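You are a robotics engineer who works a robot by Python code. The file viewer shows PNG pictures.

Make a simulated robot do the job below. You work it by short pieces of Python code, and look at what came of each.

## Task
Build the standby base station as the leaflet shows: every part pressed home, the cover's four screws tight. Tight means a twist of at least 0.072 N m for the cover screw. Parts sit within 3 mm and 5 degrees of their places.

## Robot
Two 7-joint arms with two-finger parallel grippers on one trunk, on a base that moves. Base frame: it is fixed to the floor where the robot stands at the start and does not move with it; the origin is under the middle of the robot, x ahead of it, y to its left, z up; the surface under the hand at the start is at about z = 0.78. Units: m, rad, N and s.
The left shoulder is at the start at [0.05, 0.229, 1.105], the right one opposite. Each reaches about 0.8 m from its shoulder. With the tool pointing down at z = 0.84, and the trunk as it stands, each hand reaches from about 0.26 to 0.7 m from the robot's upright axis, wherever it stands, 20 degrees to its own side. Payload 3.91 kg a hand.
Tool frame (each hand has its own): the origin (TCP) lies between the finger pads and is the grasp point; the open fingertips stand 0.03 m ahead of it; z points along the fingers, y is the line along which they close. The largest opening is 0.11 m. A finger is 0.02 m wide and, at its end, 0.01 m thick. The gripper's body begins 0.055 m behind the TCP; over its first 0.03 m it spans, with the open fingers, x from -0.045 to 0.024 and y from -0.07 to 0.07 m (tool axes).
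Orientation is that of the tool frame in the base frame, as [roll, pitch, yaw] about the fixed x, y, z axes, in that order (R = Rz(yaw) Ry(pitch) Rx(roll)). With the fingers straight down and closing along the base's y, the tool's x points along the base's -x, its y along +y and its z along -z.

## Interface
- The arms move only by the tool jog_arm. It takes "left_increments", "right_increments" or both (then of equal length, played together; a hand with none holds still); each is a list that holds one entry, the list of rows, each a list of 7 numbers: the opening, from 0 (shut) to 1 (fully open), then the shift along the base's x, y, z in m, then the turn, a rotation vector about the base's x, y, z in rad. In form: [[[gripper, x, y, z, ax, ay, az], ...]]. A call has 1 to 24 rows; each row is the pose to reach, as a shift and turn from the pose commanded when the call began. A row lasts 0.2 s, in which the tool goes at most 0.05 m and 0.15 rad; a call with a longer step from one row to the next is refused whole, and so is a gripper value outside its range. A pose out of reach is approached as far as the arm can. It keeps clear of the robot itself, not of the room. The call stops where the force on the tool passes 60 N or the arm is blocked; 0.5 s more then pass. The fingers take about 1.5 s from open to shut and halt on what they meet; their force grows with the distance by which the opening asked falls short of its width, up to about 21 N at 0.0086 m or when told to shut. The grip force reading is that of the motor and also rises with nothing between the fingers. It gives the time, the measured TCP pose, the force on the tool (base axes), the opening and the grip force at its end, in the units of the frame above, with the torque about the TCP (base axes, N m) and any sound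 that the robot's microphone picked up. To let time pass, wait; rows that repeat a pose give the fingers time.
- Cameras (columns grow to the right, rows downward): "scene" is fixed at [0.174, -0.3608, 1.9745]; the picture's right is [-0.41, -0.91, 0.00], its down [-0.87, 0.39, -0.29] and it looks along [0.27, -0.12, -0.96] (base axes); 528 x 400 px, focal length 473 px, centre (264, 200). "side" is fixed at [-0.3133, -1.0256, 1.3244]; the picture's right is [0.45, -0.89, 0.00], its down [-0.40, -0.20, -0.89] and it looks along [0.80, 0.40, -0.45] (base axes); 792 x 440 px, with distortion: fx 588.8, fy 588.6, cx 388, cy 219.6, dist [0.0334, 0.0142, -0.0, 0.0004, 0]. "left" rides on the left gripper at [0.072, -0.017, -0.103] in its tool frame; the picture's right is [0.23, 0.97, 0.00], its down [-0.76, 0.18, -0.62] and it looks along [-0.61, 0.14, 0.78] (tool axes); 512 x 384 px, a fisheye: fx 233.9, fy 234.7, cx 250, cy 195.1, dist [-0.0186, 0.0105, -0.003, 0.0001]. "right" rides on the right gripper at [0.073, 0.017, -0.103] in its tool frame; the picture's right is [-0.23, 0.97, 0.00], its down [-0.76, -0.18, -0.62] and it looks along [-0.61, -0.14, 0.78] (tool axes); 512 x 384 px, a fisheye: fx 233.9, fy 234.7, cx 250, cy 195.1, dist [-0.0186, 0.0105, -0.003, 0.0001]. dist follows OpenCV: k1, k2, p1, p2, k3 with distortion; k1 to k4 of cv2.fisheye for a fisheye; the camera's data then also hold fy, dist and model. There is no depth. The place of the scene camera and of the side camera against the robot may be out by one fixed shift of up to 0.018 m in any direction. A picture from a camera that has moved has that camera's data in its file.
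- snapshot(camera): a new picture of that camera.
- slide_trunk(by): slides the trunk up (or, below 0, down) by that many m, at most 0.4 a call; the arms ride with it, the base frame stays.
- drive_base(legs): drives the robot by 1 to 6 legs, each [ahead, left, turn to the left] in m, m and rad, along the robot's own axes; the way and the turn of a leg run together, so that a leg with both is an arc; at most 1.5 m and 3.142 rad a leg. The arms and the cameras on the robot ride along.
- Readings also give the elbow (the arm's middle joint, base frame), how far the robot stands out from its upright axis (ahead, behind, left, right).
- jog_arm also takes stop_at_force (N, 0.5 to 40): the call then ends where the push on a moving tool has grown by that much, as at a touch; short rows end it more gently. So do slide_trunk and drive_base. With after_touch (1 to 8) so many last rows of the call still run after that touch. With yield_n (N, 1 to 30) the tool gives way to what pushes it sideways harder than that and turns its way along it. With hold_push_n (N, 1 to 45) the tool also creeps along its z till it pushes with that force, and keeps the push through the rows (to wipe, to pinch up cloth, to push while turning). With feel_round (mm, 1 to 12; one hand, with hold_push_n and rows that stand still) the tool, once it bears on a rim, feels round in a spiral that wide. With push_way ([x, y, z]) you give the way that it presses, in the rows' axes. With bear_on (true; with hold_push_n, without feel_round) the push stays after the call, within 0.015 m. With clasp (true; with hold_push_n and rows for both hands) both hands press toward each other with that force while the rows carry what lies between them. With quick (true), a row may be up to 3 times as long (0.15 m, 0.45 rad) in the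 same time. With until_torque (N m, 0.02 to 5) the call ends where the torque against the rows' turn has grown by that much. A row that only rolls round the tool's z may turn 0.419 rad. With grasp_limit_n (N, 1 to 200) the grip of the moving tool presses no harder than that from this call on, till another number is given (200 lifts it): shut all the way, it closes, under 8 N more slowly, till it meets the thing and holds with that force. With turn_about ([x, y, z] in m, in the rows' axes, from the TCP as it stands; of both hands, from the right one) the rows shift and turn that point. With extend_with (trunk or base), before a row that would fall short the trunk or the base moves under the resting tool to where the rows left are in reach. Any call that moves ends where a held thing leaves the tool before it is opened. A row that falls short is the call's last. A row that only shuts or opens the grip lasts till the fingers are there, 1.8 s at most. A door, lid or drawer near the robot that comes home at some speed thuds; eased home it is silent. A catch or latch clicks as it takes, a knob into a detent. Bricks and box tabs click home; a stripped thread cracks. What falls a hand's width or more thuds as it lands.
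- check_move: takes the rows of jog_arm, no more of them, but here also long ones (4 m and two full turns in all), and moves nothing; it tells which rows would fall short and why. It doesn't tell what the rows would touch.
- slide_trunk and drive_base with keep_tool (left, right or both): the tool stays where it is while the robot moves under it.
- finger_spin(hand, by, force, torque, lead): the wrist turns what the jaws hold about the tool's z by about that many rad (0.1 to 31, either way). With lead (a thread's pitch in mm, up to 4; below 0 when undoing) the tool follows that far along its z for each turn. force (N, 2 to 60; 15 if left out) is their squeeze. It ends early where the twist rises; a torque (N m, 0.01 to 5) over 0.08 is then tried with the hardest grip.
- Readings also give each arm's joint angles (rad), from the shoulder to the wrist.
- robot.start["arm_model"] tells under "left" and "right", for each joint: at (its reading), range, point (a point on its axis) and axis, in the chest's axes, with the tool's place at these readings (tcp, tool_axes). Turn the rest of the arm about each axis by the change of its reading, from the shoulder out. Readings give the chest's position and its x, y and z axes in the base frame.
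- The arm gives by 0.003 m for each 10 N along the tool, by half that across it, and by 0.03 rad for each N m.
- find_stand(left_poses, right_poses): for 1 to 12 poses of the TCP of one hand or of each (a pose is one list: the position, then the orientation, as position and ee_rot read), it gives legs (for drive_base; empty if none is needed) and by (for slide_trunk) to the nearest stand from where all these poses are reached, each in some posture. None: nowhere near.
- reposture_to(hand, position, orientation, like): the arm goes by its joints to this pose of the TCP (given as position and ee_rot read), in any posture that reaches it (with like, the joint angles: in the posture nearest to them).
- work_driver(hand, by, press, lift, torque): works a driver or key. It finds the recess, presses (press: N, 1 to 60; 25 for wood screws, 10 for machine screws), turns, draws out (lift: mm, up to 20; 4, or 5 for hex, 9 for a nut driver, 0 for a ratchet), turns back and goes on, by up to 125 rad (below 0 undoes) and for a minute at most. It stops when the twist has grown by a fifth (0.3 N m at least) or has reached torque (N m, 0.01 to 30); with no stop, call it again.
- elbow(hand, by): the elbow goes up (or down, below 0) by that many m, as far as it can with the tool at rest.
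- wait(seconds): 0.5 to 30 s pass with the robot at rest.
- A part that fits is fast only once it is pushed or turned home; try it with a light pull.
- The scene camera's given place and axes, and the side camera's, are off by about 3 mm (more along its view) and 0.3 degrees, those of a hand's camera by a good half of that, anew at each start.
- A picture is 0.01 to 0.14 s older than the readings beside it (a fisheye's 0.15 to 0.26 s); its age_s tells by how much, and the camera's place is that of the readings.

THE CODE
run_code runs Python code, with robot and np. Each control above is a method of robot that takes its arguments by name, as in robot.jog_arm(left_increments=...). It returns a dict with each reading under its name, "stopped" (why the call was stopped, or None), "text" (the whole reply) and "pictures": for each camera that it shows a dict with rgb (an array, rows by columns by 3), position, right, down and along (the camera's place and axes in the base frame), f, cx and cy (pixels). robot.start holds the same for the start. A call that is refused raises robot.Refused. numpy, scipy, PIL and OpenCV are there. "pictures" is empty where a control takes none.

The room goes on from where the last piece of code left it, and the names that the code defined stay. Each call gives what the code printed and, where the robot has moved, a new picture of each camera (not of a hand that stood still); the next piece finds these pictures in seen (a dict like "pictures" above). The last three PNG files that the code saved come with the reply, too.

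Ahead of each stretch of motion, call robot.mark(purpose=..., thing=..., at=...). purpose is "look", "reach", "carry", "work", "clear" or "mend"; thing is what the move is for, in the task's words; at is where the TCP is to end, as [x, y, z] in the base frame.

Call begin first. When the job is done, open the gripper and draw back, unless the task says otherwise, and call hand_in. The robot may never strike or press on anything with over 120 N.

Request:
begin()

```text
The code runs in /workdir/runs/start0.
time: 0.0
left_position: [0.4144, -0.0478, 1.0564]
left_ee_rot: [-3.141, 0.001, -3.141]
left_force: [-0.4, 1.1, 0.2]
left_ft_torque: [-0.03, 0.0, -0.01]
left_gripper_width: 0.1101
left_grasp_force: 0.0
left_joint angles: [1.81, 0.093, -1.41, 1.473, -1.347, 1.772, -1.719]
left_elbow: [0.3508, 0.2393, 1.1816]
right_position: [0.3704, -0.4418, 1.0616]
right_ee_rot: [3.141, 0.0, 3.14]
right_force: [-0.3, 0.0, 0.0]
right_ft_torque: [0.02, 0.02, -0.01]
right_gripper_width: 0.1102
right_grasp_force: 0.0
right_joint angles: [-0.08, 1.965, 0.244, 1.796, 1.99, -1.627, 0.302]
right_elbow: [0.078, -0.5129, 1.2257]
trunk travel left (down, up): [-0.325, 0.178]
robot x, y, heading: [0.0011, 0.0013, 0.001]
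stands out: [0.458, 0.295, 0.296, 0.581]
chest position: [-0.0009, -0.0003, 1.1043]
chest axes: [[1.0, 0.0, 0.0], [0.0, 1.0, 0.0], [0.0, 0.0, 1.0]]
at 0 s; pictures: scene, right, left, side
```

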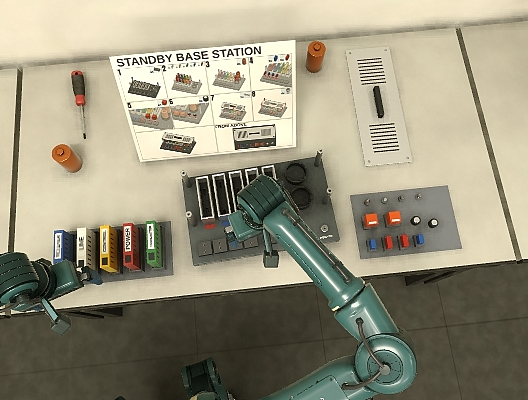

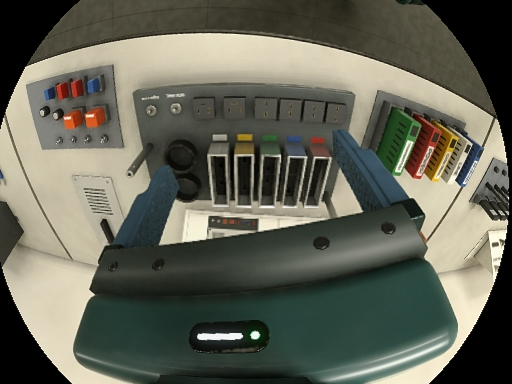

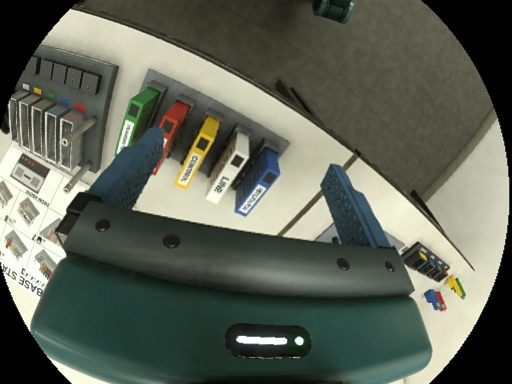

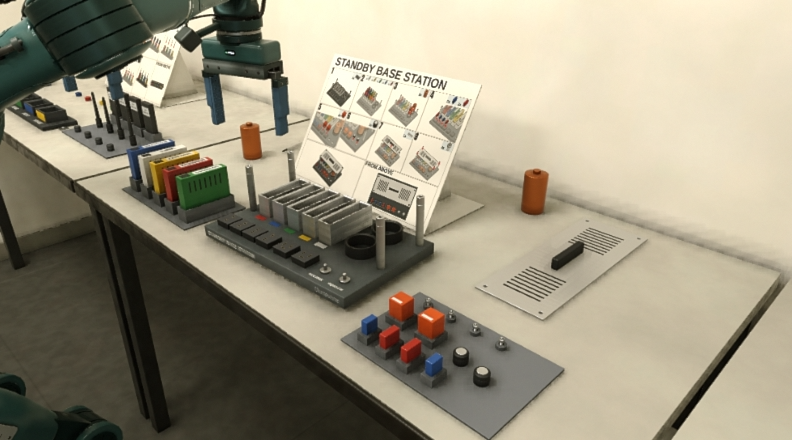

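```python
import os, json
from PIL import Image
print(robot.start.keys())
print(robot.start['arm_model'])
P=robot.start['pictures']
for k,v in P.items():
    print(k,{a:b for a,b in v.items() if a!='rgb'}, v['rgb'].shape)
def crop(rgb,box,s,name):
    im=Image.fromarray(rgb).crop(box); im=im.resize((int(im.width*s),int(im.height*s)),Image.LANCZOS); im.save(name); return im
crop(P['scene']['rgb'],(100,30,310,170),6,'a.png')
crop(P['side']['rgb'],(290,40,500,250),5,'b.png')
print(os.listdir('.'))
```

```text
dict_keys(['stopped', 'text', 'time', 'left_position', 'left_ee_rot', 'left_force', 'left_ft_torque', 'left_gripper_width', 'left_grasp_force', 'left_joint angles', 'left_elbow', 'right_position', 'right_ee_rot', 'right_force', 'right_ft_torque', 'right_gripper_width', 'right_grasp_force', 'right_joint angles', 'right_elbow', 'trunk travel left (down, up)', 'robot x, y, heading', 'stands out', 'chest position', 'chest axes', 'pictures', 'arm_model'])
{'left': {'at': [1.81008, 0.09268, -1.4097, 1.47306, -1.34687, 1.77168, -1.71932], 'range': [[-1.15192, 2.96706], [-0.40143, 2.56563], [-2.56563, 2.56563], [0.03491, 2.51327], [-2.86234, 2.86234], [-2.00713, 2.00713], [-3.00197, 3.00197]], 'point': [[0.05, 0.1646, 0.0], [0.05, 0.229, 0.0], [0.14, 0.2376, 0.022], [0.3509, 0.238, 0.0767], [0.3839, 0.1487, 0.1002], [0.4135, -0.049, 0.141], [0.4135, -0.049, 0.086]], 'axis': [[0.0, -1.0, 0.0], [-0.2371, 0.0, 0.9715], [-0.9673, -0.0925, -0.2361], [0.2484, -0.1596, -0.9554], [-0.1448, 0.9691, -0.1996], [0.989, 0.1478, 0.0001], [-0.0001, 0.0, 1.0]], 'slides': [False, False, False, False, False, False, False], 'tcp': [0.4135, -0.049, -0.049], 'tool_axes': [[-1.0, 0.0003, -0.0001], [0.0003, 1.0, 0.0], [0.0001, 0.0, -1.0]]}, 'right': {'at': [-0.07976, 1.96524, 0.24365, 1.79594, 1.98915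, -1.62612, 0.30124], 'range': [[-1.15192, 2.96706], [-0.40143, 2.56563], [-2.56563, 2.56563], [0.03491, 2.51327], [-2.86234, 2.86234], [-2.00713, 2.00713], [-3.00197, 3.00197]], 'point': [[0.05, -0.1646, 0.0], [0.05, -0.229, 0.0], [0.0528, -0.3149, 0.0356], [0.0792, -0.5133, 0.1216], [0.1757, -0.5025, 0.1351], [0.3702, -0.442, 0.1464], [0.3702, -0.442, 0.0914]], 'axis': [[0.0, -1.0, 0.0], [-0.9968, 0.0, 0.0797], [0.0306, -0.9232, 0.3831], [-0.169, 0.373, 0.9123], [0.9534, 0.2964, 0.0555], [0.2969, -0.9549, 0.0001], [0.0002, 0.0, -1.0]], 'slides': [False, False, False, False, False, False, False], 'tcp': [0.3703, -0.442, -0.0436], 'tool_axes': [[-1.0, -0.0001, -0.0002], [-0.0001, 1.0, 0.0], [0.0002, 0.0, -1.0]]}}
scene {'position': array([ 0.174 , -0.3608,  1.9745]), 'right': array([-0.4053, -0.9142,  0.    ]), 'down': array([-0.8742,  0.3876, -0.2924]), 'along': array([ 0.2673, -0.1185, -0.9563]), 'f': 473.0, 'cx': 264.0, 'cy': 200.0, 'age_s': 0.121} (400, 528, 3)
right {'position': array([ 0.298 , -0.4258,  1.1667]), 'right': array([ 2.264e-01,  9.741e-01, -4.000e-04]), 'down': array([ 0.7613, -0.1767,  0.6238]), 'along': array([ 0.6075, -0.1414, -0.7816]), 'f': 233.9, 'cx': 250.0, 'cy': 195.1, 'fy': 234.7, 'dist': array([-0.0186,  0.0105, -0.003 ,  0.0001]), 'model': 'fisheye', 'age_s': 0.224} (384, 512, 3)
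left {'position': array([ 0.3418, -0.066 ,  1.1583]), 'right': array([-0.2267,  0.9739,  0.0014]), 'down': array([0.7614, 0.1763, 0.6238]), 'along': array([ 0.6073,  0.1425, -0.7816]), 'f': 233.9, 'cx': 250.0, 'cy': 195.1, 'fy': 234.7, 'dist': array([-0.0186,  0.0105, -0.003 ,  0.0001]), 'model': 'fisheye', 'age_s': 0.223} (384, 512, 3)
side {'position': array([-0.3133, -1.0256,  1.3244]), 'right': array([ 0.4479, -0.8941,  0.    ]), 'down': array([-0.4001, -0.2004, -0.8943]), 'along': array([ 0.7996,  0.4006, -0.4475]), 'f': 588.8, 'cx': 388.0, 'cy': 219.6, 'fy': 588.6, 'dist': array([ 0.0334,  0.0142, -0.    ,  0.0004,  0.    ]), 'model': 'radial', 'age_s': 0.113} (440, 792, 3)
['now.json', '.link', '.new', 'a.png', '.mark', '.shown', 'printed.txt', 'pics', 'b.png']
at 0 s; pictures: a.png, b.png
```

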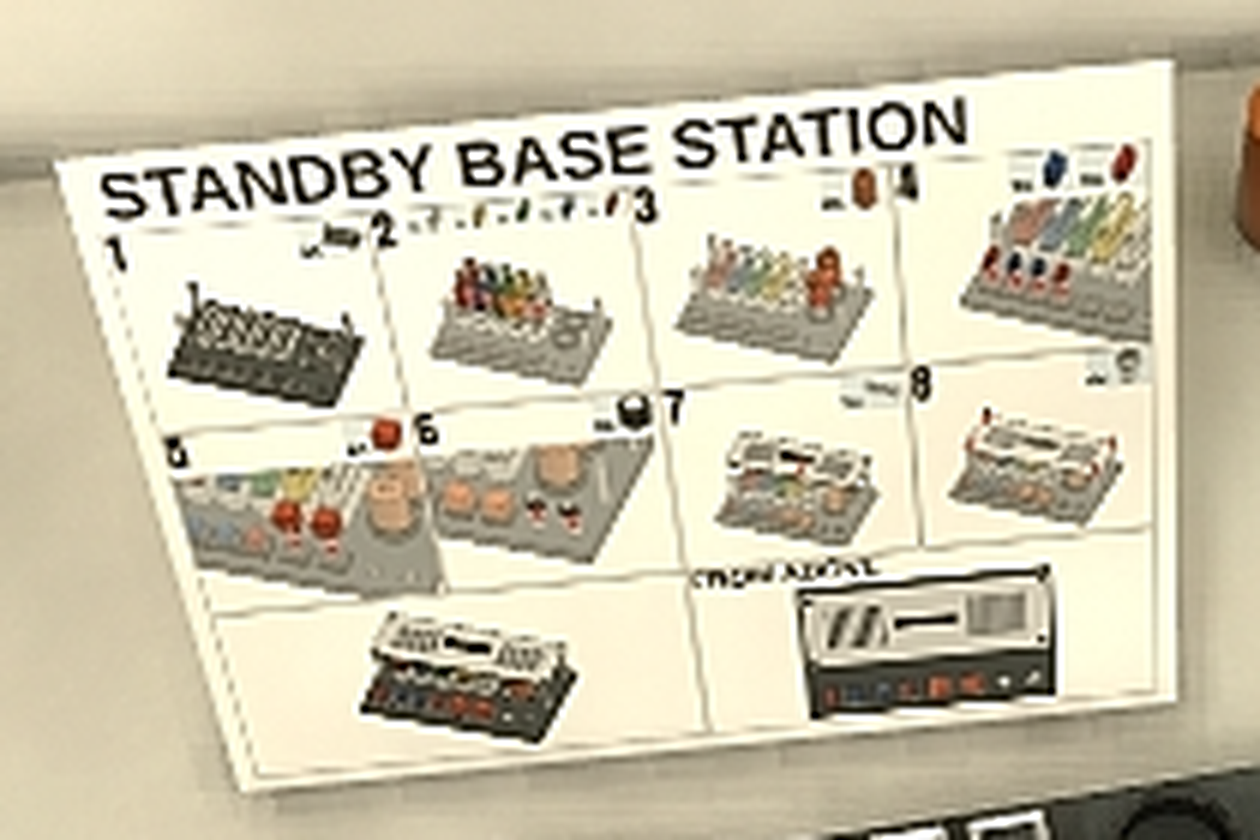

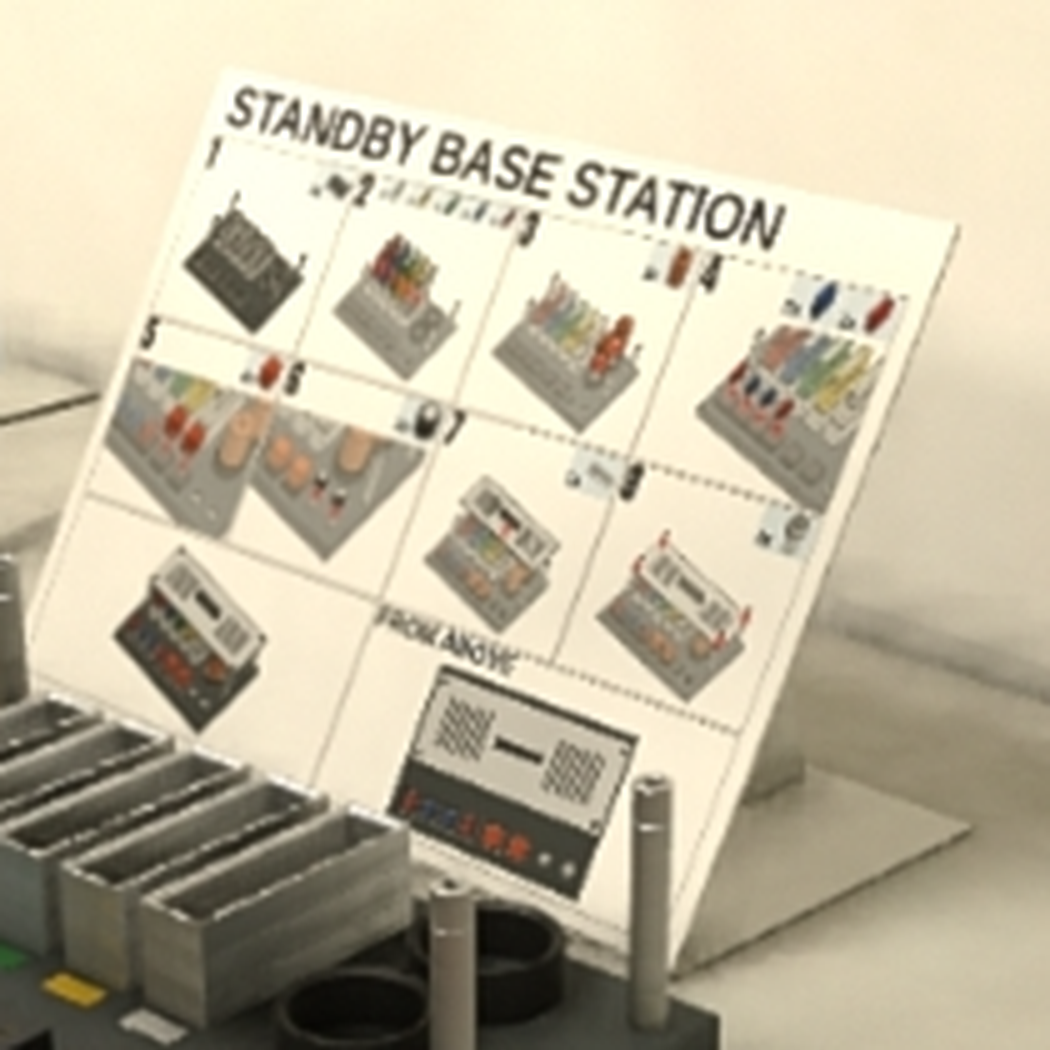

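```python
import cv2, time
from scipy.spatial.transform import Rotation as Rot
from scipy.optimize import least_squares
np.set_printoptions(precision=4,suppress=True,linewidth=160)
def snap(cam,n=1):
    r=robot.snapshot(camera=cam)
    p=dict(r['pictures'][cam])
    if n>1:
        acc=p['rgb'].astype(float)
        for i in range(n-1):
            acc+=robot.snapshot(camera=cam)['pictures'][cam]['rgb']
        p['rgb']=np.clip(acc/n+0.5,0,255).astype(np.uint8)
    return p
def camR(c): return np.array([c['right'],c['down'],c['along']]).T
def proj(c,X):
    X=np.atleast_2d(np.array(X,float))
    Y=(X-c['position'])@camR(c)
    m=c.get('model')
    fx=c['f'];fy=c.get('fy',fx)
    if m=='fisheye':
        r=np.hypot(Y[:,0],Y[:,1])+1e-12; th=np.arctan2(r,Y[:,2]);k=c['dist']
        td=th*(1+k[0]*th**2+k[1]*th**4+k[2]*th**6+k[3]*th**8)
        x=td*Y[:,0]/r;y=td*Y[:,1]/r
    else:
        x=Y[:,0]/Y[:,2];y=Y[:,1]/Y[:,2]
        if m=='radial':
            k1,k2,p1,p2,k3=c['dist'];r2=x*x+y*y;f=1+k1*r2+k2*r2**2+k3*r2**3
            x,y=x*f+2*p1*x*y+p2*(r2+2*x*x),y*f+p1*(r2+2*y*y)+2*p2*x*y
    return np.stack([fx*x+c['cx'],fy*y+c['cy']],1)
def ray(c,uv):
    fx=c['f'];fy=c.get('fy',fx);x=(uv[0]-c['cx'])/fx;y=(uv[1]-c['cy'])/fy
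    m=c.get('model')
    if m=='fisheye':
        td=np.hypot(x,y)+1e-12;th=td;k=c['dist']
        for i in range(20): th=td/(1+k[0]*th**2+k[1]*th**4+k[2]*th**6+k[3]*th**8)
        d=np.array([np.sin(th)*x/td,np.sin(th)*y/td,np.cos(th)])
    else:
        if m=='radial':
            k1,k2,p1,p2,k3=c['dist'];x0,y0=x,y
            for i in range(20):
                r2=x*x+y*y;f=1+k1*r2+k2*r2**2+k3*r2**3
                x,y=(x0-2*p1*x*y-p2*(r2+2*x*x))/f,(y0-p1*(r2+2*y*y)-2*p2*x*y)/f
        d=np.array([x,y,1.]);d/=np.linalg.norm(d)
    return camR(c)@d
def atz(c,uv,z):
    d=ray(c,uv);return c['position']+d*(z-c['position'][2])/d[2]
def tri(obs):
    A=np.zeros((3,3));b=np.zeros(3)
    for c,uv in obs:
        d=ray(c,uv);M=np.eye(3)-np.outer(d,d);A+=M;b+=M@c['position']
    X=np.linalg.solve(A,b)
    return X,[float(np.linalg.norm(np.cross(X-c['position'],ray(c,uv)))) for c,uv in obs]
from PIL import ImageDraw
def zoom(c,box,s,name,pts=None,step=10,gamma=1.0):
    rgb=c['rgb']
    if gamma!=1: rgb=(255*(rgb/255.)**gamma).astype(np.uint8)
    im=Image.fromarray(rgb).crop(box); im=im.resize((int(im.width*s),int(im.height*s)),Image.BICUBIC)
    d=ImageDraw.Draw(im)
    if step:
        for u in range((box[0]//step+1)*step,box[2],step):
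            x=(u-box[0]+0.5)*s; d.line([x,0,x,6],fill=(255,0,255)); d.text((x+2,6),str(u),fill=(255,0,255))
        for v in range((box[1]//step+1)*step,box[3],step):
            y=(v-box[1]+0.5)*s; d.line([0,y,6,y],fill=(255,0,255)); d.text((8,y-5),str(v),fill=(255,0,255))
    if pts is not None:
        for u,v in pts:
            x=(u-box[0]+0.5)*s;y=(v-box[1]+0.5)*s
            d.line([x-5,y,x+5,y],fill=(0,255,255));d.line([x,y-5,x,y+5],fill=(0,255,255))
    im.save(name);return im
t=time.time()
S0={k:snap(k,6) for k in ['scene','side','left','right']}
print(time.time()-t)
zoom(S0['side'],(110,110,450,320),4,'a.png',step=20)
zoom(S0['side'],(330,280,580,440),5,'b.png',step=20)
zoom(S0['right'],(20,60,360,250),4,'c.png',step=20)
```

```text
13.255675315856934
at 0 s; pictures: a.png, b.png, c.png
```

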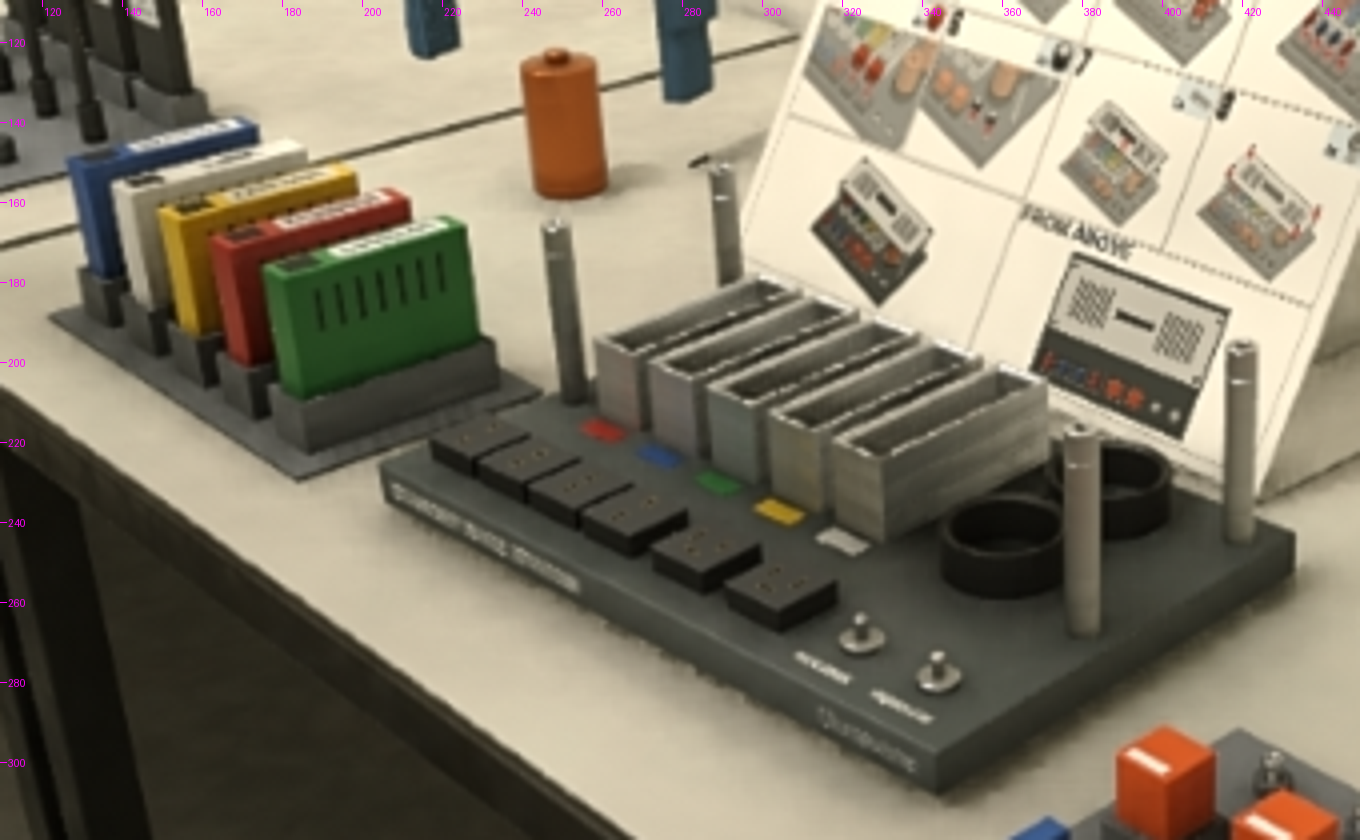

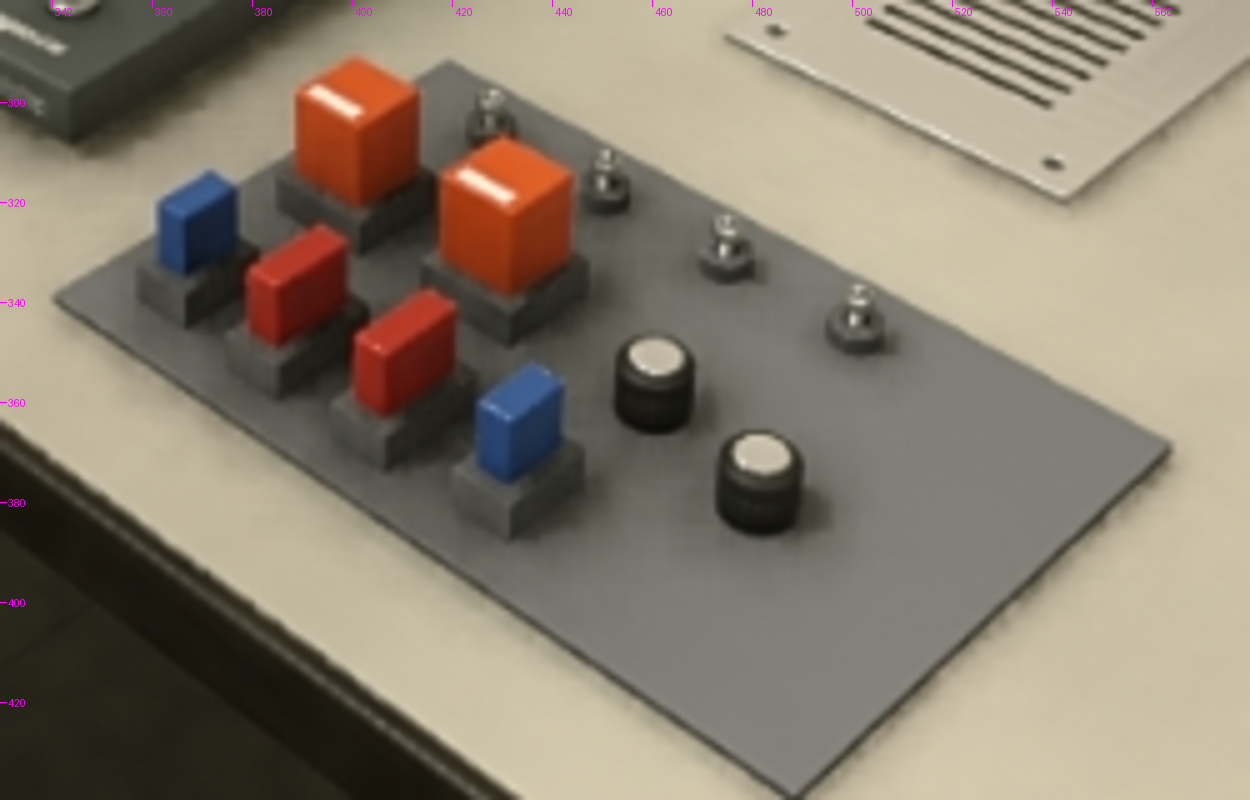

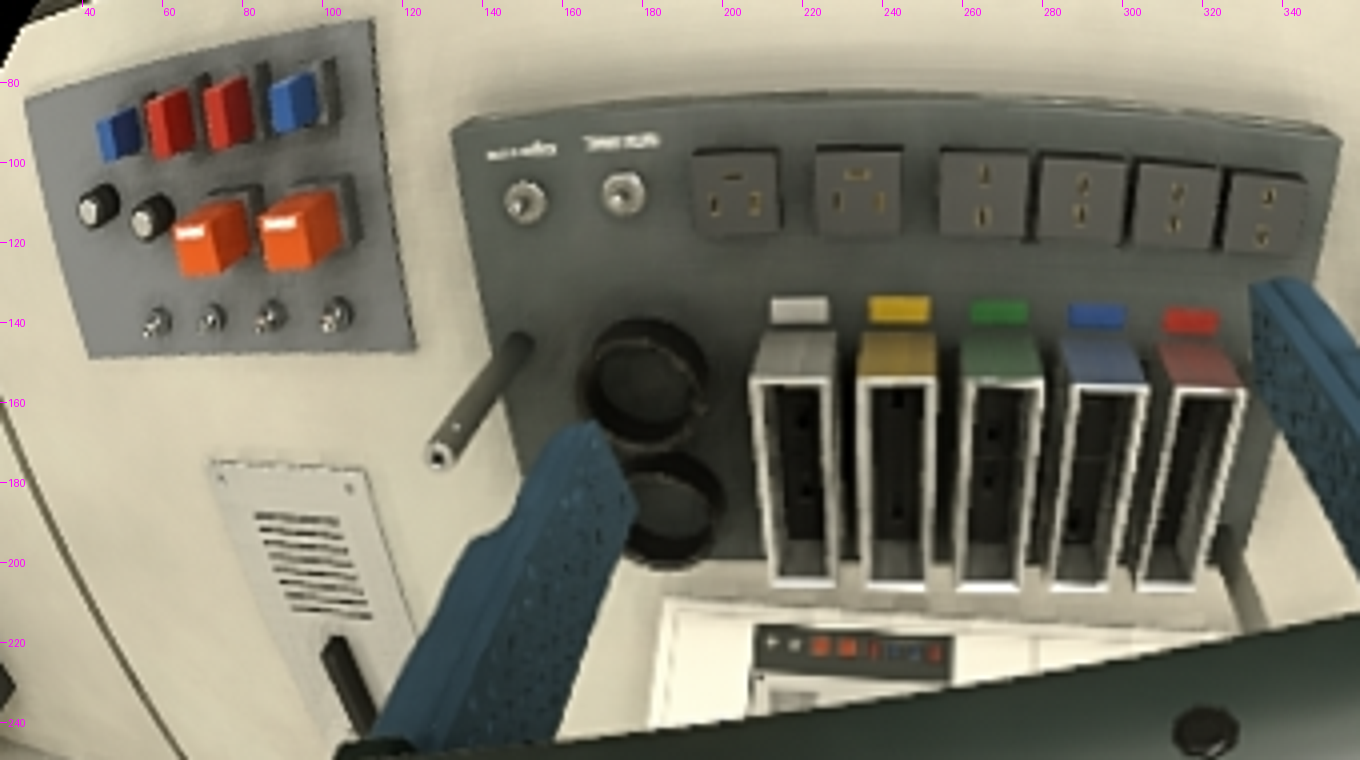

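```python
def ortho(c,xr,yr,z,res,name=None,grid=0.02,pts=None,gamma=1.0):
    xs=np.arange(xr[1],xr[0],-res); ys=np.arange(yr[1],yr[0],-res)
    Yg,Xg=np.meshgrid(ys,xs)
    uv=proj(c,np.stack([Xg.ravel(),Yg.ravel(),np.full(Xg.size,z)],1)).astype(np.float32)
    rgb=c['rgb']
    if gamma!=1: rgb=(255*(rgb/255.)**gamma).astype(np.uint8)
    im=cv2.remap(rgb,uv[:,0].reshape(Xg.shape),uv[:,1].reshape(Xg.shape),cv2.INTER_CUBIC)
    if name is None: return im
    im=Image.fromarray(im);d=ImageDraw.Draw(im)
    if grid:
        for x in np.arange(np.ceil(xr[0]/grid)*grid,xr[1],grid):
            v=(xr[1]-x)/res; d.line([0,v,8,v],fill=(255,0,255)); d.text((10,v-5),'%.3f'%x,fill=(255,0,255))
        for y in np.arange(np.ceil(yr[0]/grid)*grid,yr[1],grid):
            u=(yr[1]-y)/res; d.line([u,0,u,8],fill=(255,0,255)); d.text((u-14,10),'%.3f'%y,fill=(255,0,255))
    if pts is not None:
        for p in pts:
            u=(yr[1]-p[1])/res;v=(xr[1]-p[0])/res
            d.line([u-4,v,u+4,v],fill=(0,255,255));d.line([u,v-4,u,v+4],fill=(0,255,255))
    im.save(name);return im
ortho(S0['scene'],(0.2,1.1),(-1.05,0.25),0.78,0.001,'a.png',grid=0.05)
zoom(S0['scene'],(170,130,480,280),4.5,'b.png',step=20)
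zoom(S0['left'],(0,30,320,230),4,'c.png',step=20)
```

```text
at 0 s; pictures: a.png, b.png, c.png
```

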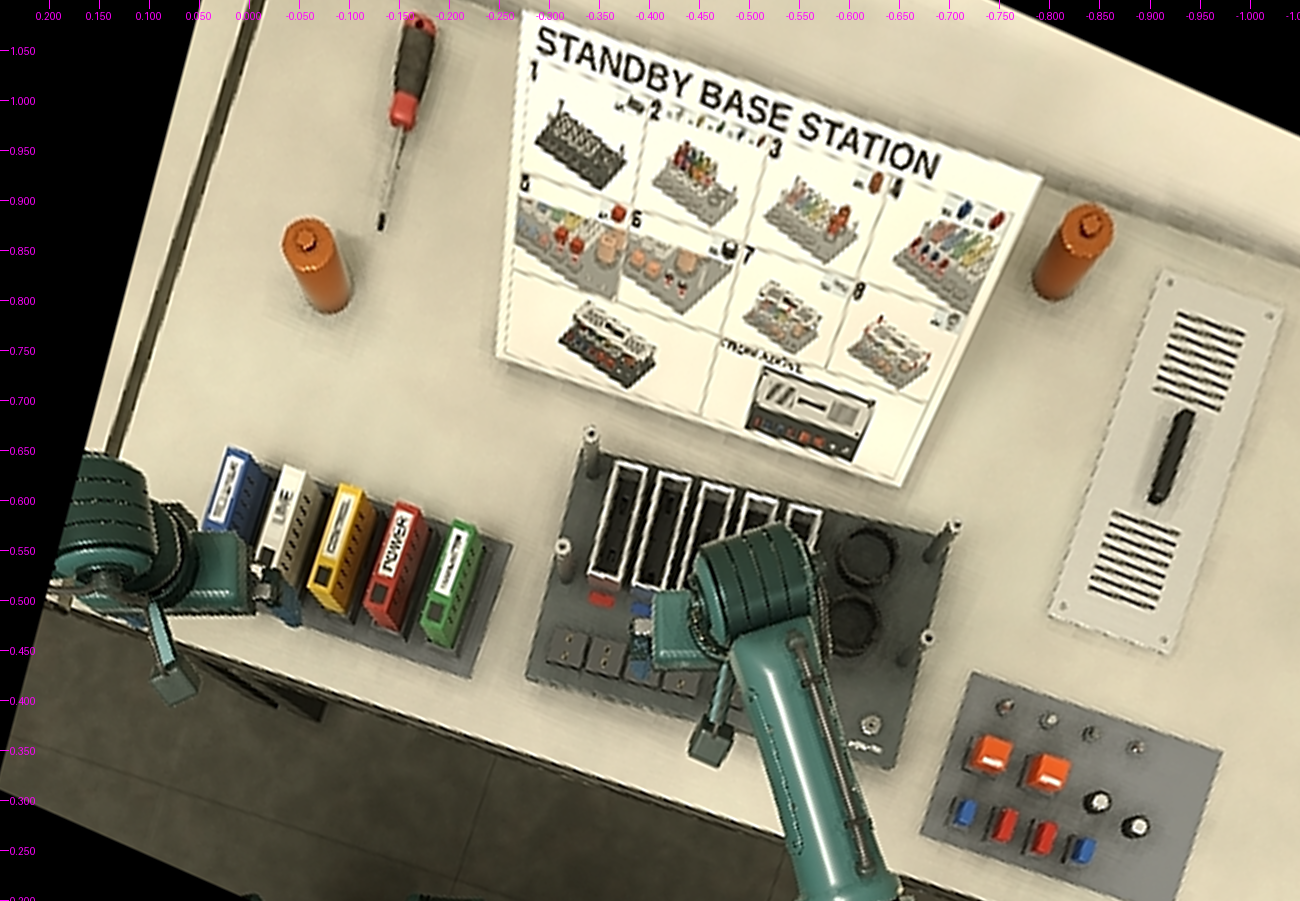

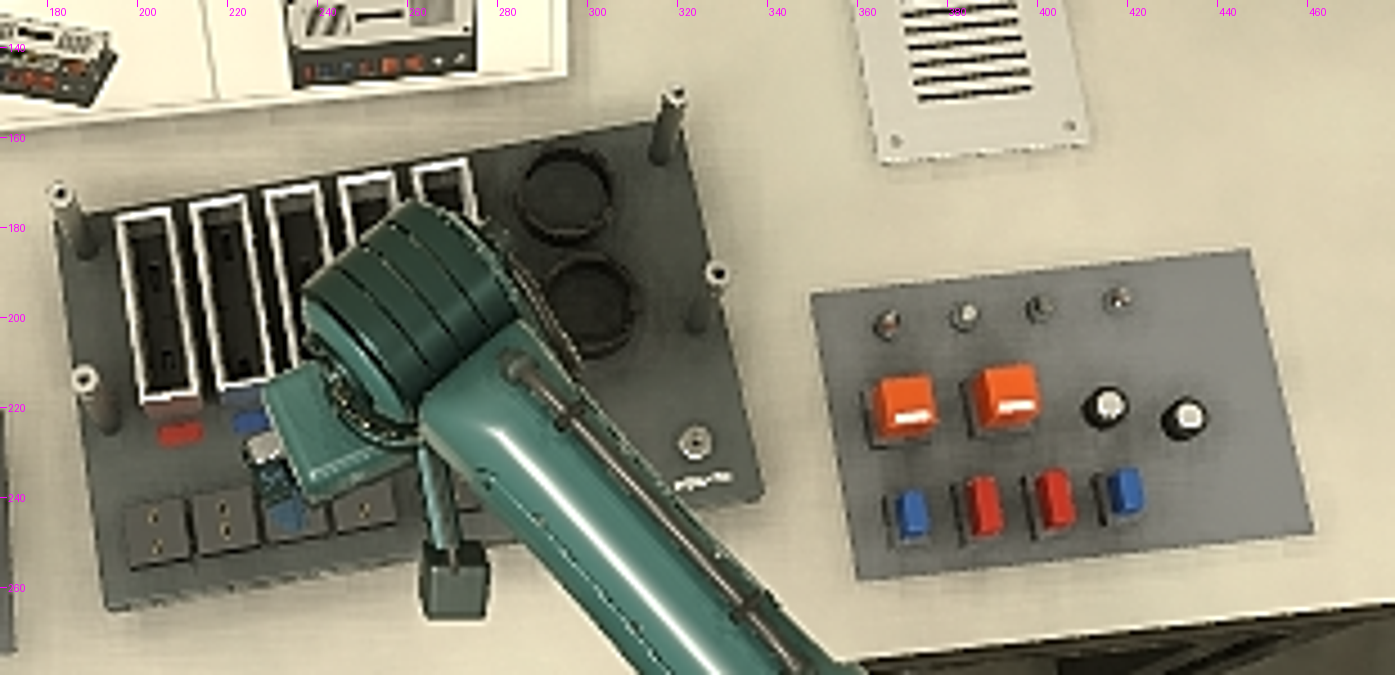

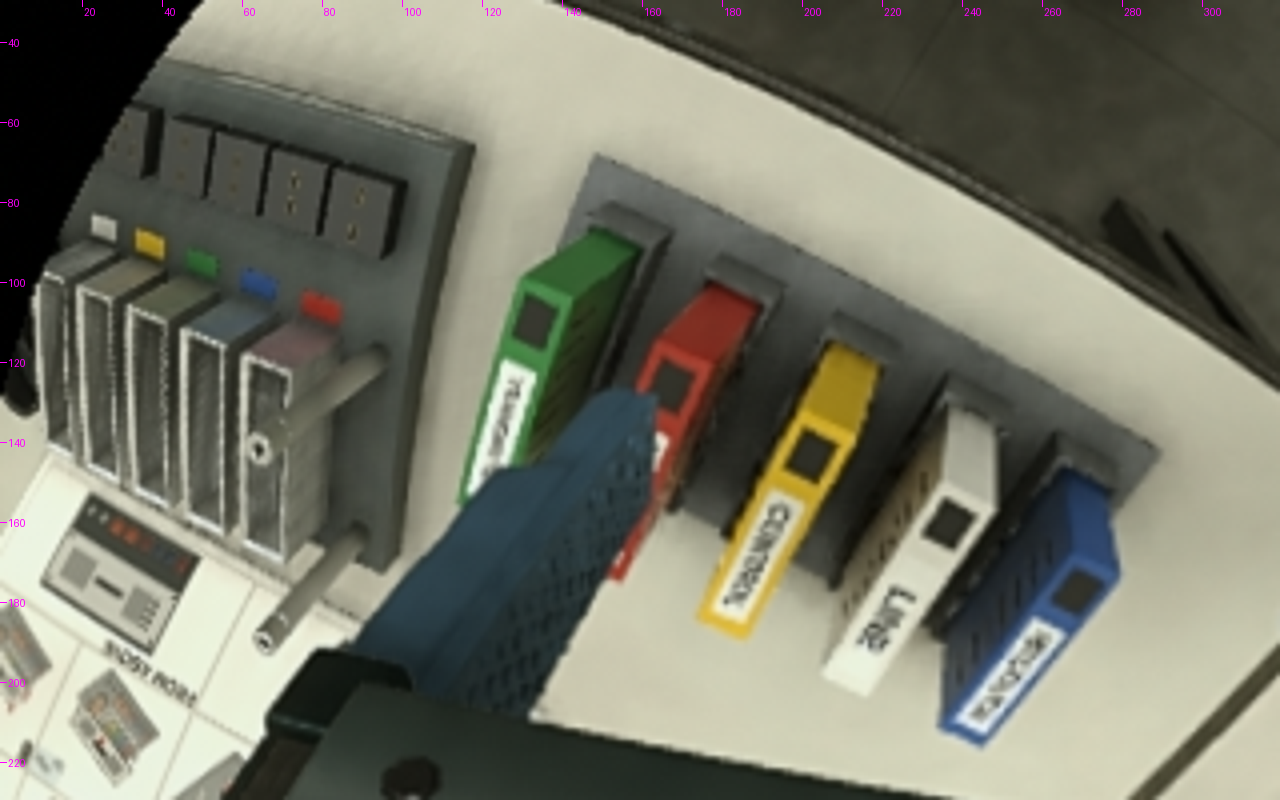

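```python
np.set_printoptions(precision=5,suppress=True,linewidth=160)
for k in ['left','right']:
    print(k, robot.start[k+'_position'], robot.start[k+'_ee_rot'])
    print(P[k]['position'],S0[k]['position'],S0[k]['along'])
r=robot.snapshot(camera='right'); print(r.keys()); print(r['text'])
obs0={
'FL':{'side':(248.25,165.5),'left':(64,141.5),'scene':(188.4,213.7)},
'BL':{'side':(290.0,151.25),'left':(65.75,189.75),'scene':(183.05,172.4)},
'FR':{'side':(379.75,217.0),'right':(129,174),'scene':(328.8,190.2)},
'BR':{'side':(419.75,196.0),'scene':(319.7,150.4)},
'Lred':{'side':(260.25,217.0),'right':(317.25,139.75),'left':(79.75,106.5),'scene':(209.5,225.7)},
'Lblue':{'side':(274.25,223.5),'right':(293.75,138.5),'left':(64,100.25)},
'Lgreen':{'side':(289,230.25),'right':(269.25,137.5),'left':(50,95)},
'Lyellow':{'side':(304.25,237.5),'right':(244.5,136.75),'left':(37,90.5)},
'Lwhite':{'side':(320,244.75),'right':(219.25,137),'left':(25.25,86.25)},
}
for n,o in obs0.items():
    print(n,*tri([(S0[k],uv) for k,uv in o.items()]))
    if 'left' in o and 'right' in o: print('   hands',*tri([(S0[k],o[k]) for k in ['left','right']]))
zoom(S0['scene'],(30,50,200,300),4,'a.png',step=20)
zoom(S0['right'],(320,80,512,260),5,'b.png',step=20)
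zoom(S0['side'],(460,150,670,330),5,'c.png',step=20)
```

```text
left [0.4144, -0.0478, 1.0564] [-3.141, 0.001, -3.141]
[ 0.3418 -0.066   1.1583] [ 0.3418 -0.066   1.1583] [ 0.6073  0.1425 -0.7816]
right [0.3704, -0.4418, 1.0616] [3.141, 0.0, 3.14]
[ 0.298  -0.4258  1.1667] [ 0.298  -0.4258  1.1667] [ 0.6075 -0.1414 -0.7816]
dict_keys(['stopped', 'text', 'taken', 'pictures'])
taken
FL [ 0.50858 -0.31528  0.9084 ] [0.00426781749690323, 0.007652082435640879, 0.0049548540163012]
BL [ 0.60937 -0.34121  0.90768] [0.005322058543179711, 0.008814369385742397, 0.005083782098464357]
FR [ 0.42767 -0.64006  0.90833] [0.002508348488295118, 0.006485495478394761, 0.0050503760585684935]
BR [ 0.53015 -0.66539  0.91207] [0.0018057581250029567, 0.0018080793986319202]
Lred [ 0.48621 -0.34937  0.81493] [0.005235789580191576, 0.005023256531163066, 0.005691987070464027, 0.005820647328478984]
   hands [ 0.48478 -0.35016  0.80709] [0.0002696454887281797, 0.00026999940074258846]
Lblue [ 0.47322 -0.38913  0.81562] [0.005834929820866297, 0.0032483986723246512, 0.00491860397568125]
   hands [ 0.47401 -0.39081  0.80751] [0.0007622529005127724, 0.0007630040454823003]
Lgreen [ 0.46336 -0.4292   0.81517] [0.00603435092951908, 0.003036390196935127, 0.0051739756639300714]
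   hands [ 0.46392 -0.43135  0.80693] [0.0008534568504104178, 0.0008545710638133]
Lyellow [ 0.45328 -0.46926  0.81494] [0.005780973676955074, 0.002693153134836271, 0.004697092169781615]
   hands [ 0.45342 -0.47142  0.80762] [0.0005740353991996596, 0.0005762186937700397]
Lwhite [ 0.44303 -0.50956  0.81527] [0.005536946229071545, 0.0023770667540737632, 0.0049490828430157835]
   hands [ 0.44327 -0.51261  0.80759] [0.0009516087222607633, 0.0009532641711377998]
at 0 s; pictures: a.png, b.png, c.png
```

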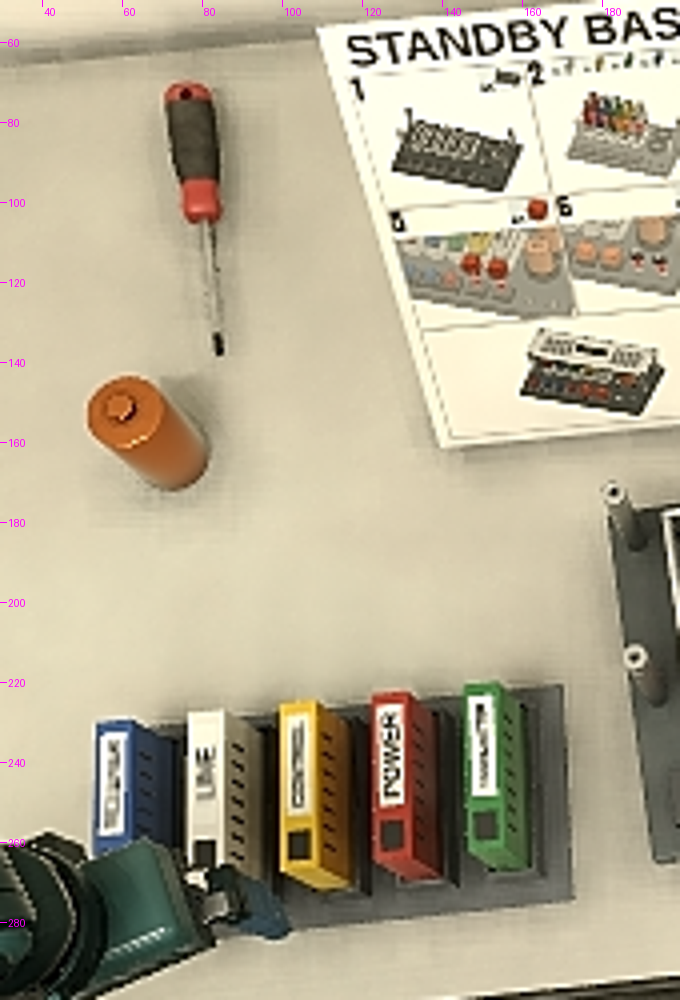

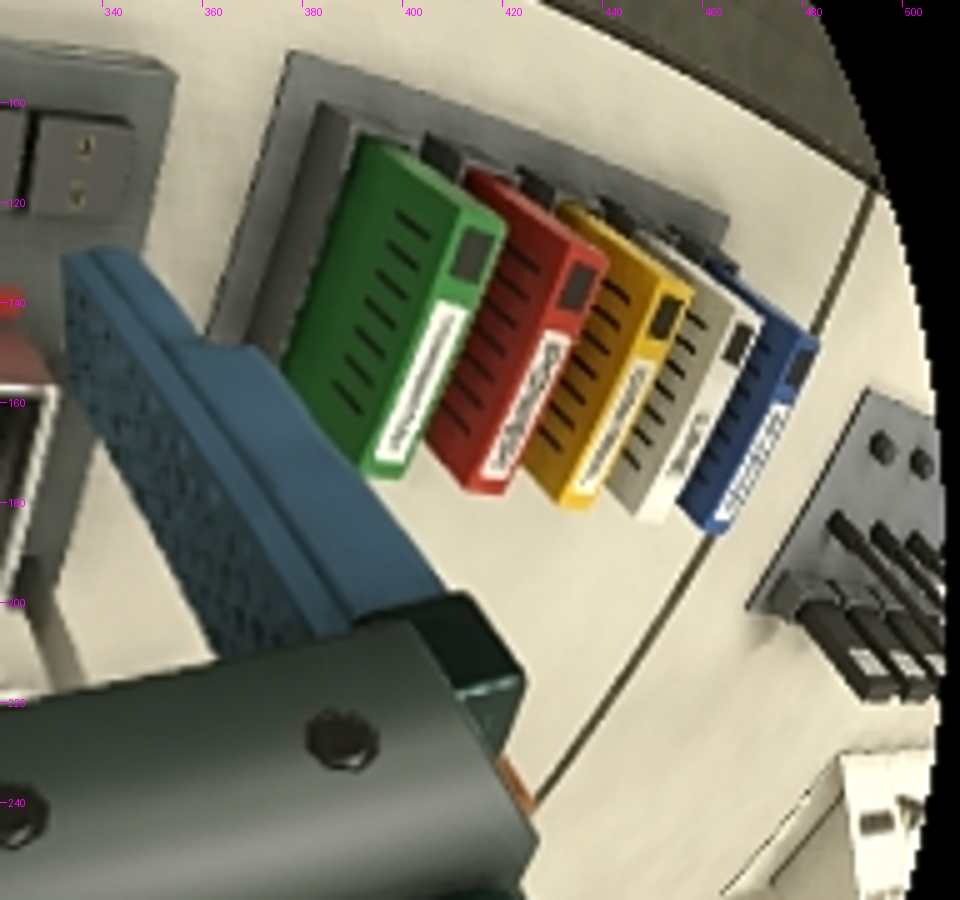

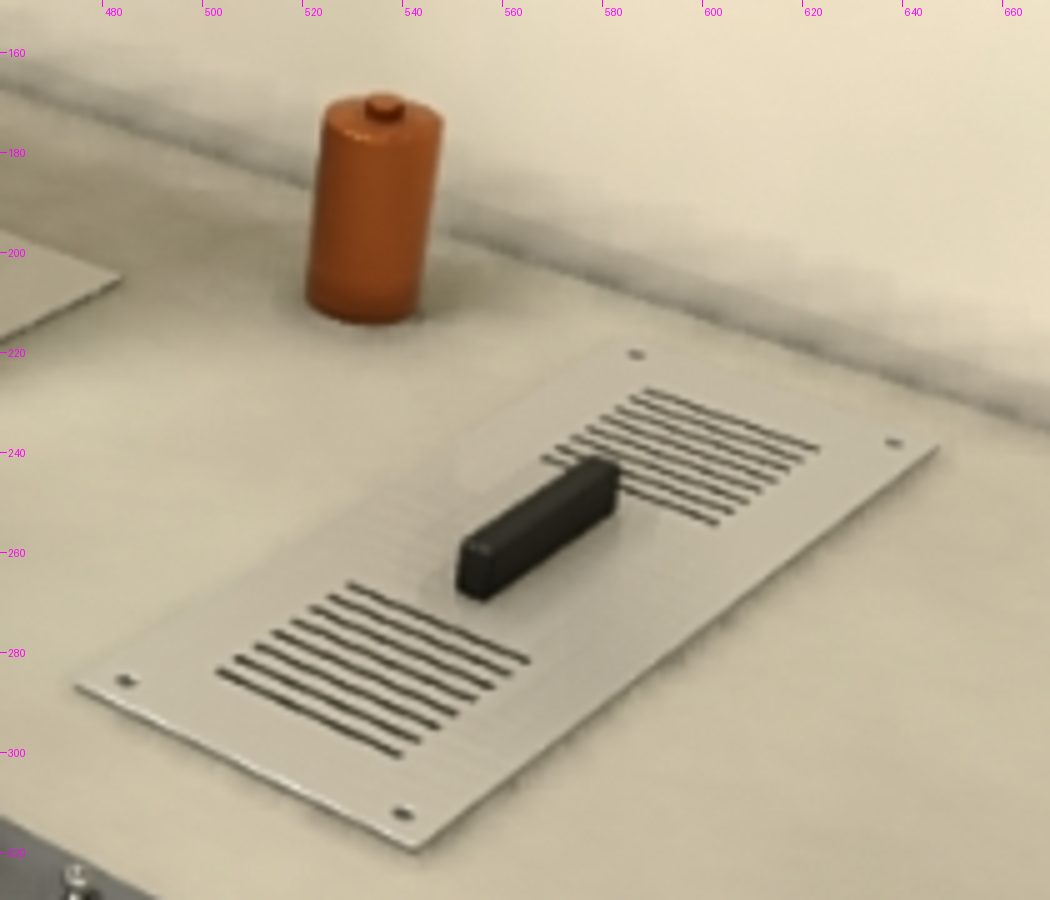

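```python
obs0.update({
'gSq':{'side':(183.5,175.0),'left':(133,109.2),'right':(413.3,129.9),'scene':(150.8,255.5)},
'rSq':{'side':(170.0,167.0),'left':(167.5,126),'right':(434.7,136.3),'scene':(127.3,258.3)},
'ySq':{'side':(157.5,160.3),'left':(202.3,143),'right':(452.7,142.9),'scene':(104.3,260.5)},
'wSq':{'side':(145.5,154.0),'left':(236.7,160.3),'right':(467.3,148.1)},
'bSq':{'side':(134.0,148.0),'left':(268.2,177.3),'right':(479.3,152.9)},
'rackFR':{'side':(183.8,229.3),'left':(148.5,67.8),'right':(377.3,89.3),'scene':(173,274.3)},
'rackFL':{'side':(121.5,188.5),'left':(290,142.3),'right':(465.3,122.5)},
'shaft2':{'side':(343.9,273.3),'right':(149.3,110.8),'scene':(323.9,227.3)},
'trayFL':{'side':(340.2,339.3),'right':(112,63.8),'scene':(360,258.3)},
'trayBL':{'side':(419.2,291.3),'right':(123.3,147.3),'scene':(349.5,194.6)},
'trayBR':{'side':(563.8,368.7),'right':(41.3,149),'scene':(447.3,184.6)},
'trayFR':{'side':(488.5,439.3),'right':(25.5,84.3),'scene':(461.5,247.5)},
'knob1':{'side':(460.7,350.9),'right':(55.8,114.5),'scene':(415.8,219.2)},
'knob2':{'side':(481.7,370.1),'right':(42,112),'scene':(433.7,221.5)},
'covH1':{'side':(484.5,285.7),'right':(106.8,181.5),'scene':(368.6,160.8)},
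'covH2':{'side':(539.9,312.3),'right':(74.6,178.8),'scene':(407.3,157.5)},
})
def adj(c,d):
    c2=dict(c);R=Rot.from_rotvec(d[3:6]).as_matrix()
    c2['position']=c['position']+d[:3]
    for k in ['right','down','along']: c2[k]=R@c[k]
    return c2
names=list(obs0);cams=['scene','side','left','right']
X0=np.array([tri([(S0[k],uv) for k,uv in obs0[n].items()])[0] for n in names])
def res(p):
    C={k:adj(S0[k],p[6*i:6*i+6]) for i,k in enumerate(cams)}
    X=p[24:].reshape(-1,3);r=[]
    for n,x in zip(names,X):
        for k,uv in obs0[n].items(): r+=list((proj(C[k],x)[0]-uv)/0.35)
    for i,k in enumerate(cams):
        sp,sr=(0.012,0.005) if i<2 else (0.0017,0.003)
        r+=list(p[6*i:6*i+3]/sp)+list(p[6*i+3:6*i+6]/sr)
    return np.array(r)
sol=least_squares(res,np.r_[np.zeros(24),X0.ravel()],loss='soft_l1')
print(sol.x[:24].reshape(4,6),np.sqrt(np.mean(sol.fun**2)))
C0={k:adj(S0[k],sol.x[6*i:6*i+6]) for i,k in enumerate(cams)}
D0={k:sol.x[6*i:6*i+6] for i,k in enumerate(cams)}
PT=dict(zip(names,sol.x[24:].reshape(-1,3)))
for n in names: print(n,PT[n],[np.round(proj(C0[k],PT[n])[0]-uv,1).tolist() for k,uv in obs0[n].items()])
zoom(S0['side'],(0,150,400,440),3,'a.png',step=20,gamma=0.55)
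zoom(S0['scene'],(0,0,528,400),2.5,'b.png',step=40,gamma=0.6)
```

```text
[[-0.00618 -0.00189 -0.00866  0.00365  0.00049 -0.00398]
 [-0.00529 -0.00138 -0.00883 -0.00417  0.00107 -0.00107]
 [ 0.00022  0.0001   0.00014  0.00037 -0.00026  0.00289]
 [-0.00001 -0.00004  0.00015 -0.00081  0.00038 -0.00026]] 0.5236427601580554
FL [ 0.5068  -0.31708  0.89897] [[0.1, -0.1], [0.0, -0.1], [-0.1, -0.0]]
BL [ 0.60773 -0.34264  0.89867] [[0.0, 0.2], [-0.2, 0.1], [-0.2, 0.1]]
FR [ 0.42475 -0.64259  0.89881] [[0.1, -0.2], [0.0, -0.5], [-0.0, -0.3]]
BR [ 0.52446 -0.66756  0.89976] [[-0.1, 0.1], [0.1, -0.2]]
Lred [ 0.48577 -0.3504   0.80566] [[-0.0, -0.1], [-0.0, 0.0], [0.1, -0.2], [-0.0, -0.2]]
Lblue [ 0.47528 -0.39126  0.80582] [[0.0, -0.1], [-0.1, -0.1], [0.1, 0.1]]
Lgreen [ 0.46521 -0.43193  0.80551] [[-0.0, 0.0], [-0.0, -0.1], [-0.0, 0.1]]
Lyellow [ 0.45493 -0.47251  0.80538] [[-0.0, -0.1], [-0.1, 0.0], [0.2, -0.1]]
Lwhite [ 0.44438 -0.51345  0.80598] [[0.3, -0.1], [0.1, -0.3], [0.0, 0.0]]
gSq [ 0.45495 -0.19974  0.87586] [[0.3, 0.1], [-0.0, 0.2], [0.4, -0.1], [0.3, 0.4]]
rSq [ 0.47212 -0.14755  0.87614] [[0.0, 0.5], [-0.0, -0.1], [0.6, 0.3], [0.1, -0.0]]
ySq [ 0.4889  -0.0969   0.87657] [[-0.0, 0.1], [-0.1, 0.2], [-0.0, -0.1], [-0.0, 0.1]]
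wSq [ 0.5055  -0.0459   0.87629] [[-0.1, -0.1], [-0.0, 0.1], [-0.2, -0.1]]
bSq [0.5225  0.00471 0.87623] [[0.2, -0.3], [0.2, -0.2], [-0.1, 0.1]]
rackFR [ 0.41415 -0.21941  0.78083] [[-0.1, 0.1], [-0.1, -0.0], [0.0, 0.0], [-0.1, -0.1]]
rackFL [0.50134 0.04626 0.78028] [[-0.2, -0.1], [0.0, -0.1], [-0.4, 0.4]]
shaft2 [ 0.36195 -0.60925  0.81876] [[-0.8, 0.2], [-0.1, 0.2], [0.0, -0.3]]
trayFL [ 0.25764 -0.66446  0.78189] [[0.0, -0.0], [0.1, 0.1], [0.2, 0.1]]
trayBL [ 0.41891 -0.71663  0.78338] [[-0.1, 0.1], [-0.1, 0.1], [-0.0, -0.1]]
trayBR [ 0.33706 -0.96331  0.78427] [[0.2, -0.2], [0.2, -0.3], [-0.0, 0.2]]
trayFR [ 0.17706 -0.91075  0.78303] [[0.1, -0.1], [0.1, -0.1], [-0.0, 0.1]]
knob1 [ 0.28788 -0.83464  0.80124] [[-0.2, 0.2], [-0.3, 0.8], [-0.1, -0.1]]
knob2 [ 0.26357 -0.87226  0.80218] [[-0.1, 0.1], [-0.2, 0.5], [-0.1, 0.1]]
covH1 [ 0.48157 -0.80617  0.78459] [[0.1, -0.2], [0.2, -0.2], [0.1, 0.1]]
covH2 [ 0.44761 -0.9047   0.78514] [[-0.0, 0.0], [-0.0, 0.1], [-0.0, 0.1]]
at 0 s; pictures: a.png, b.png
```

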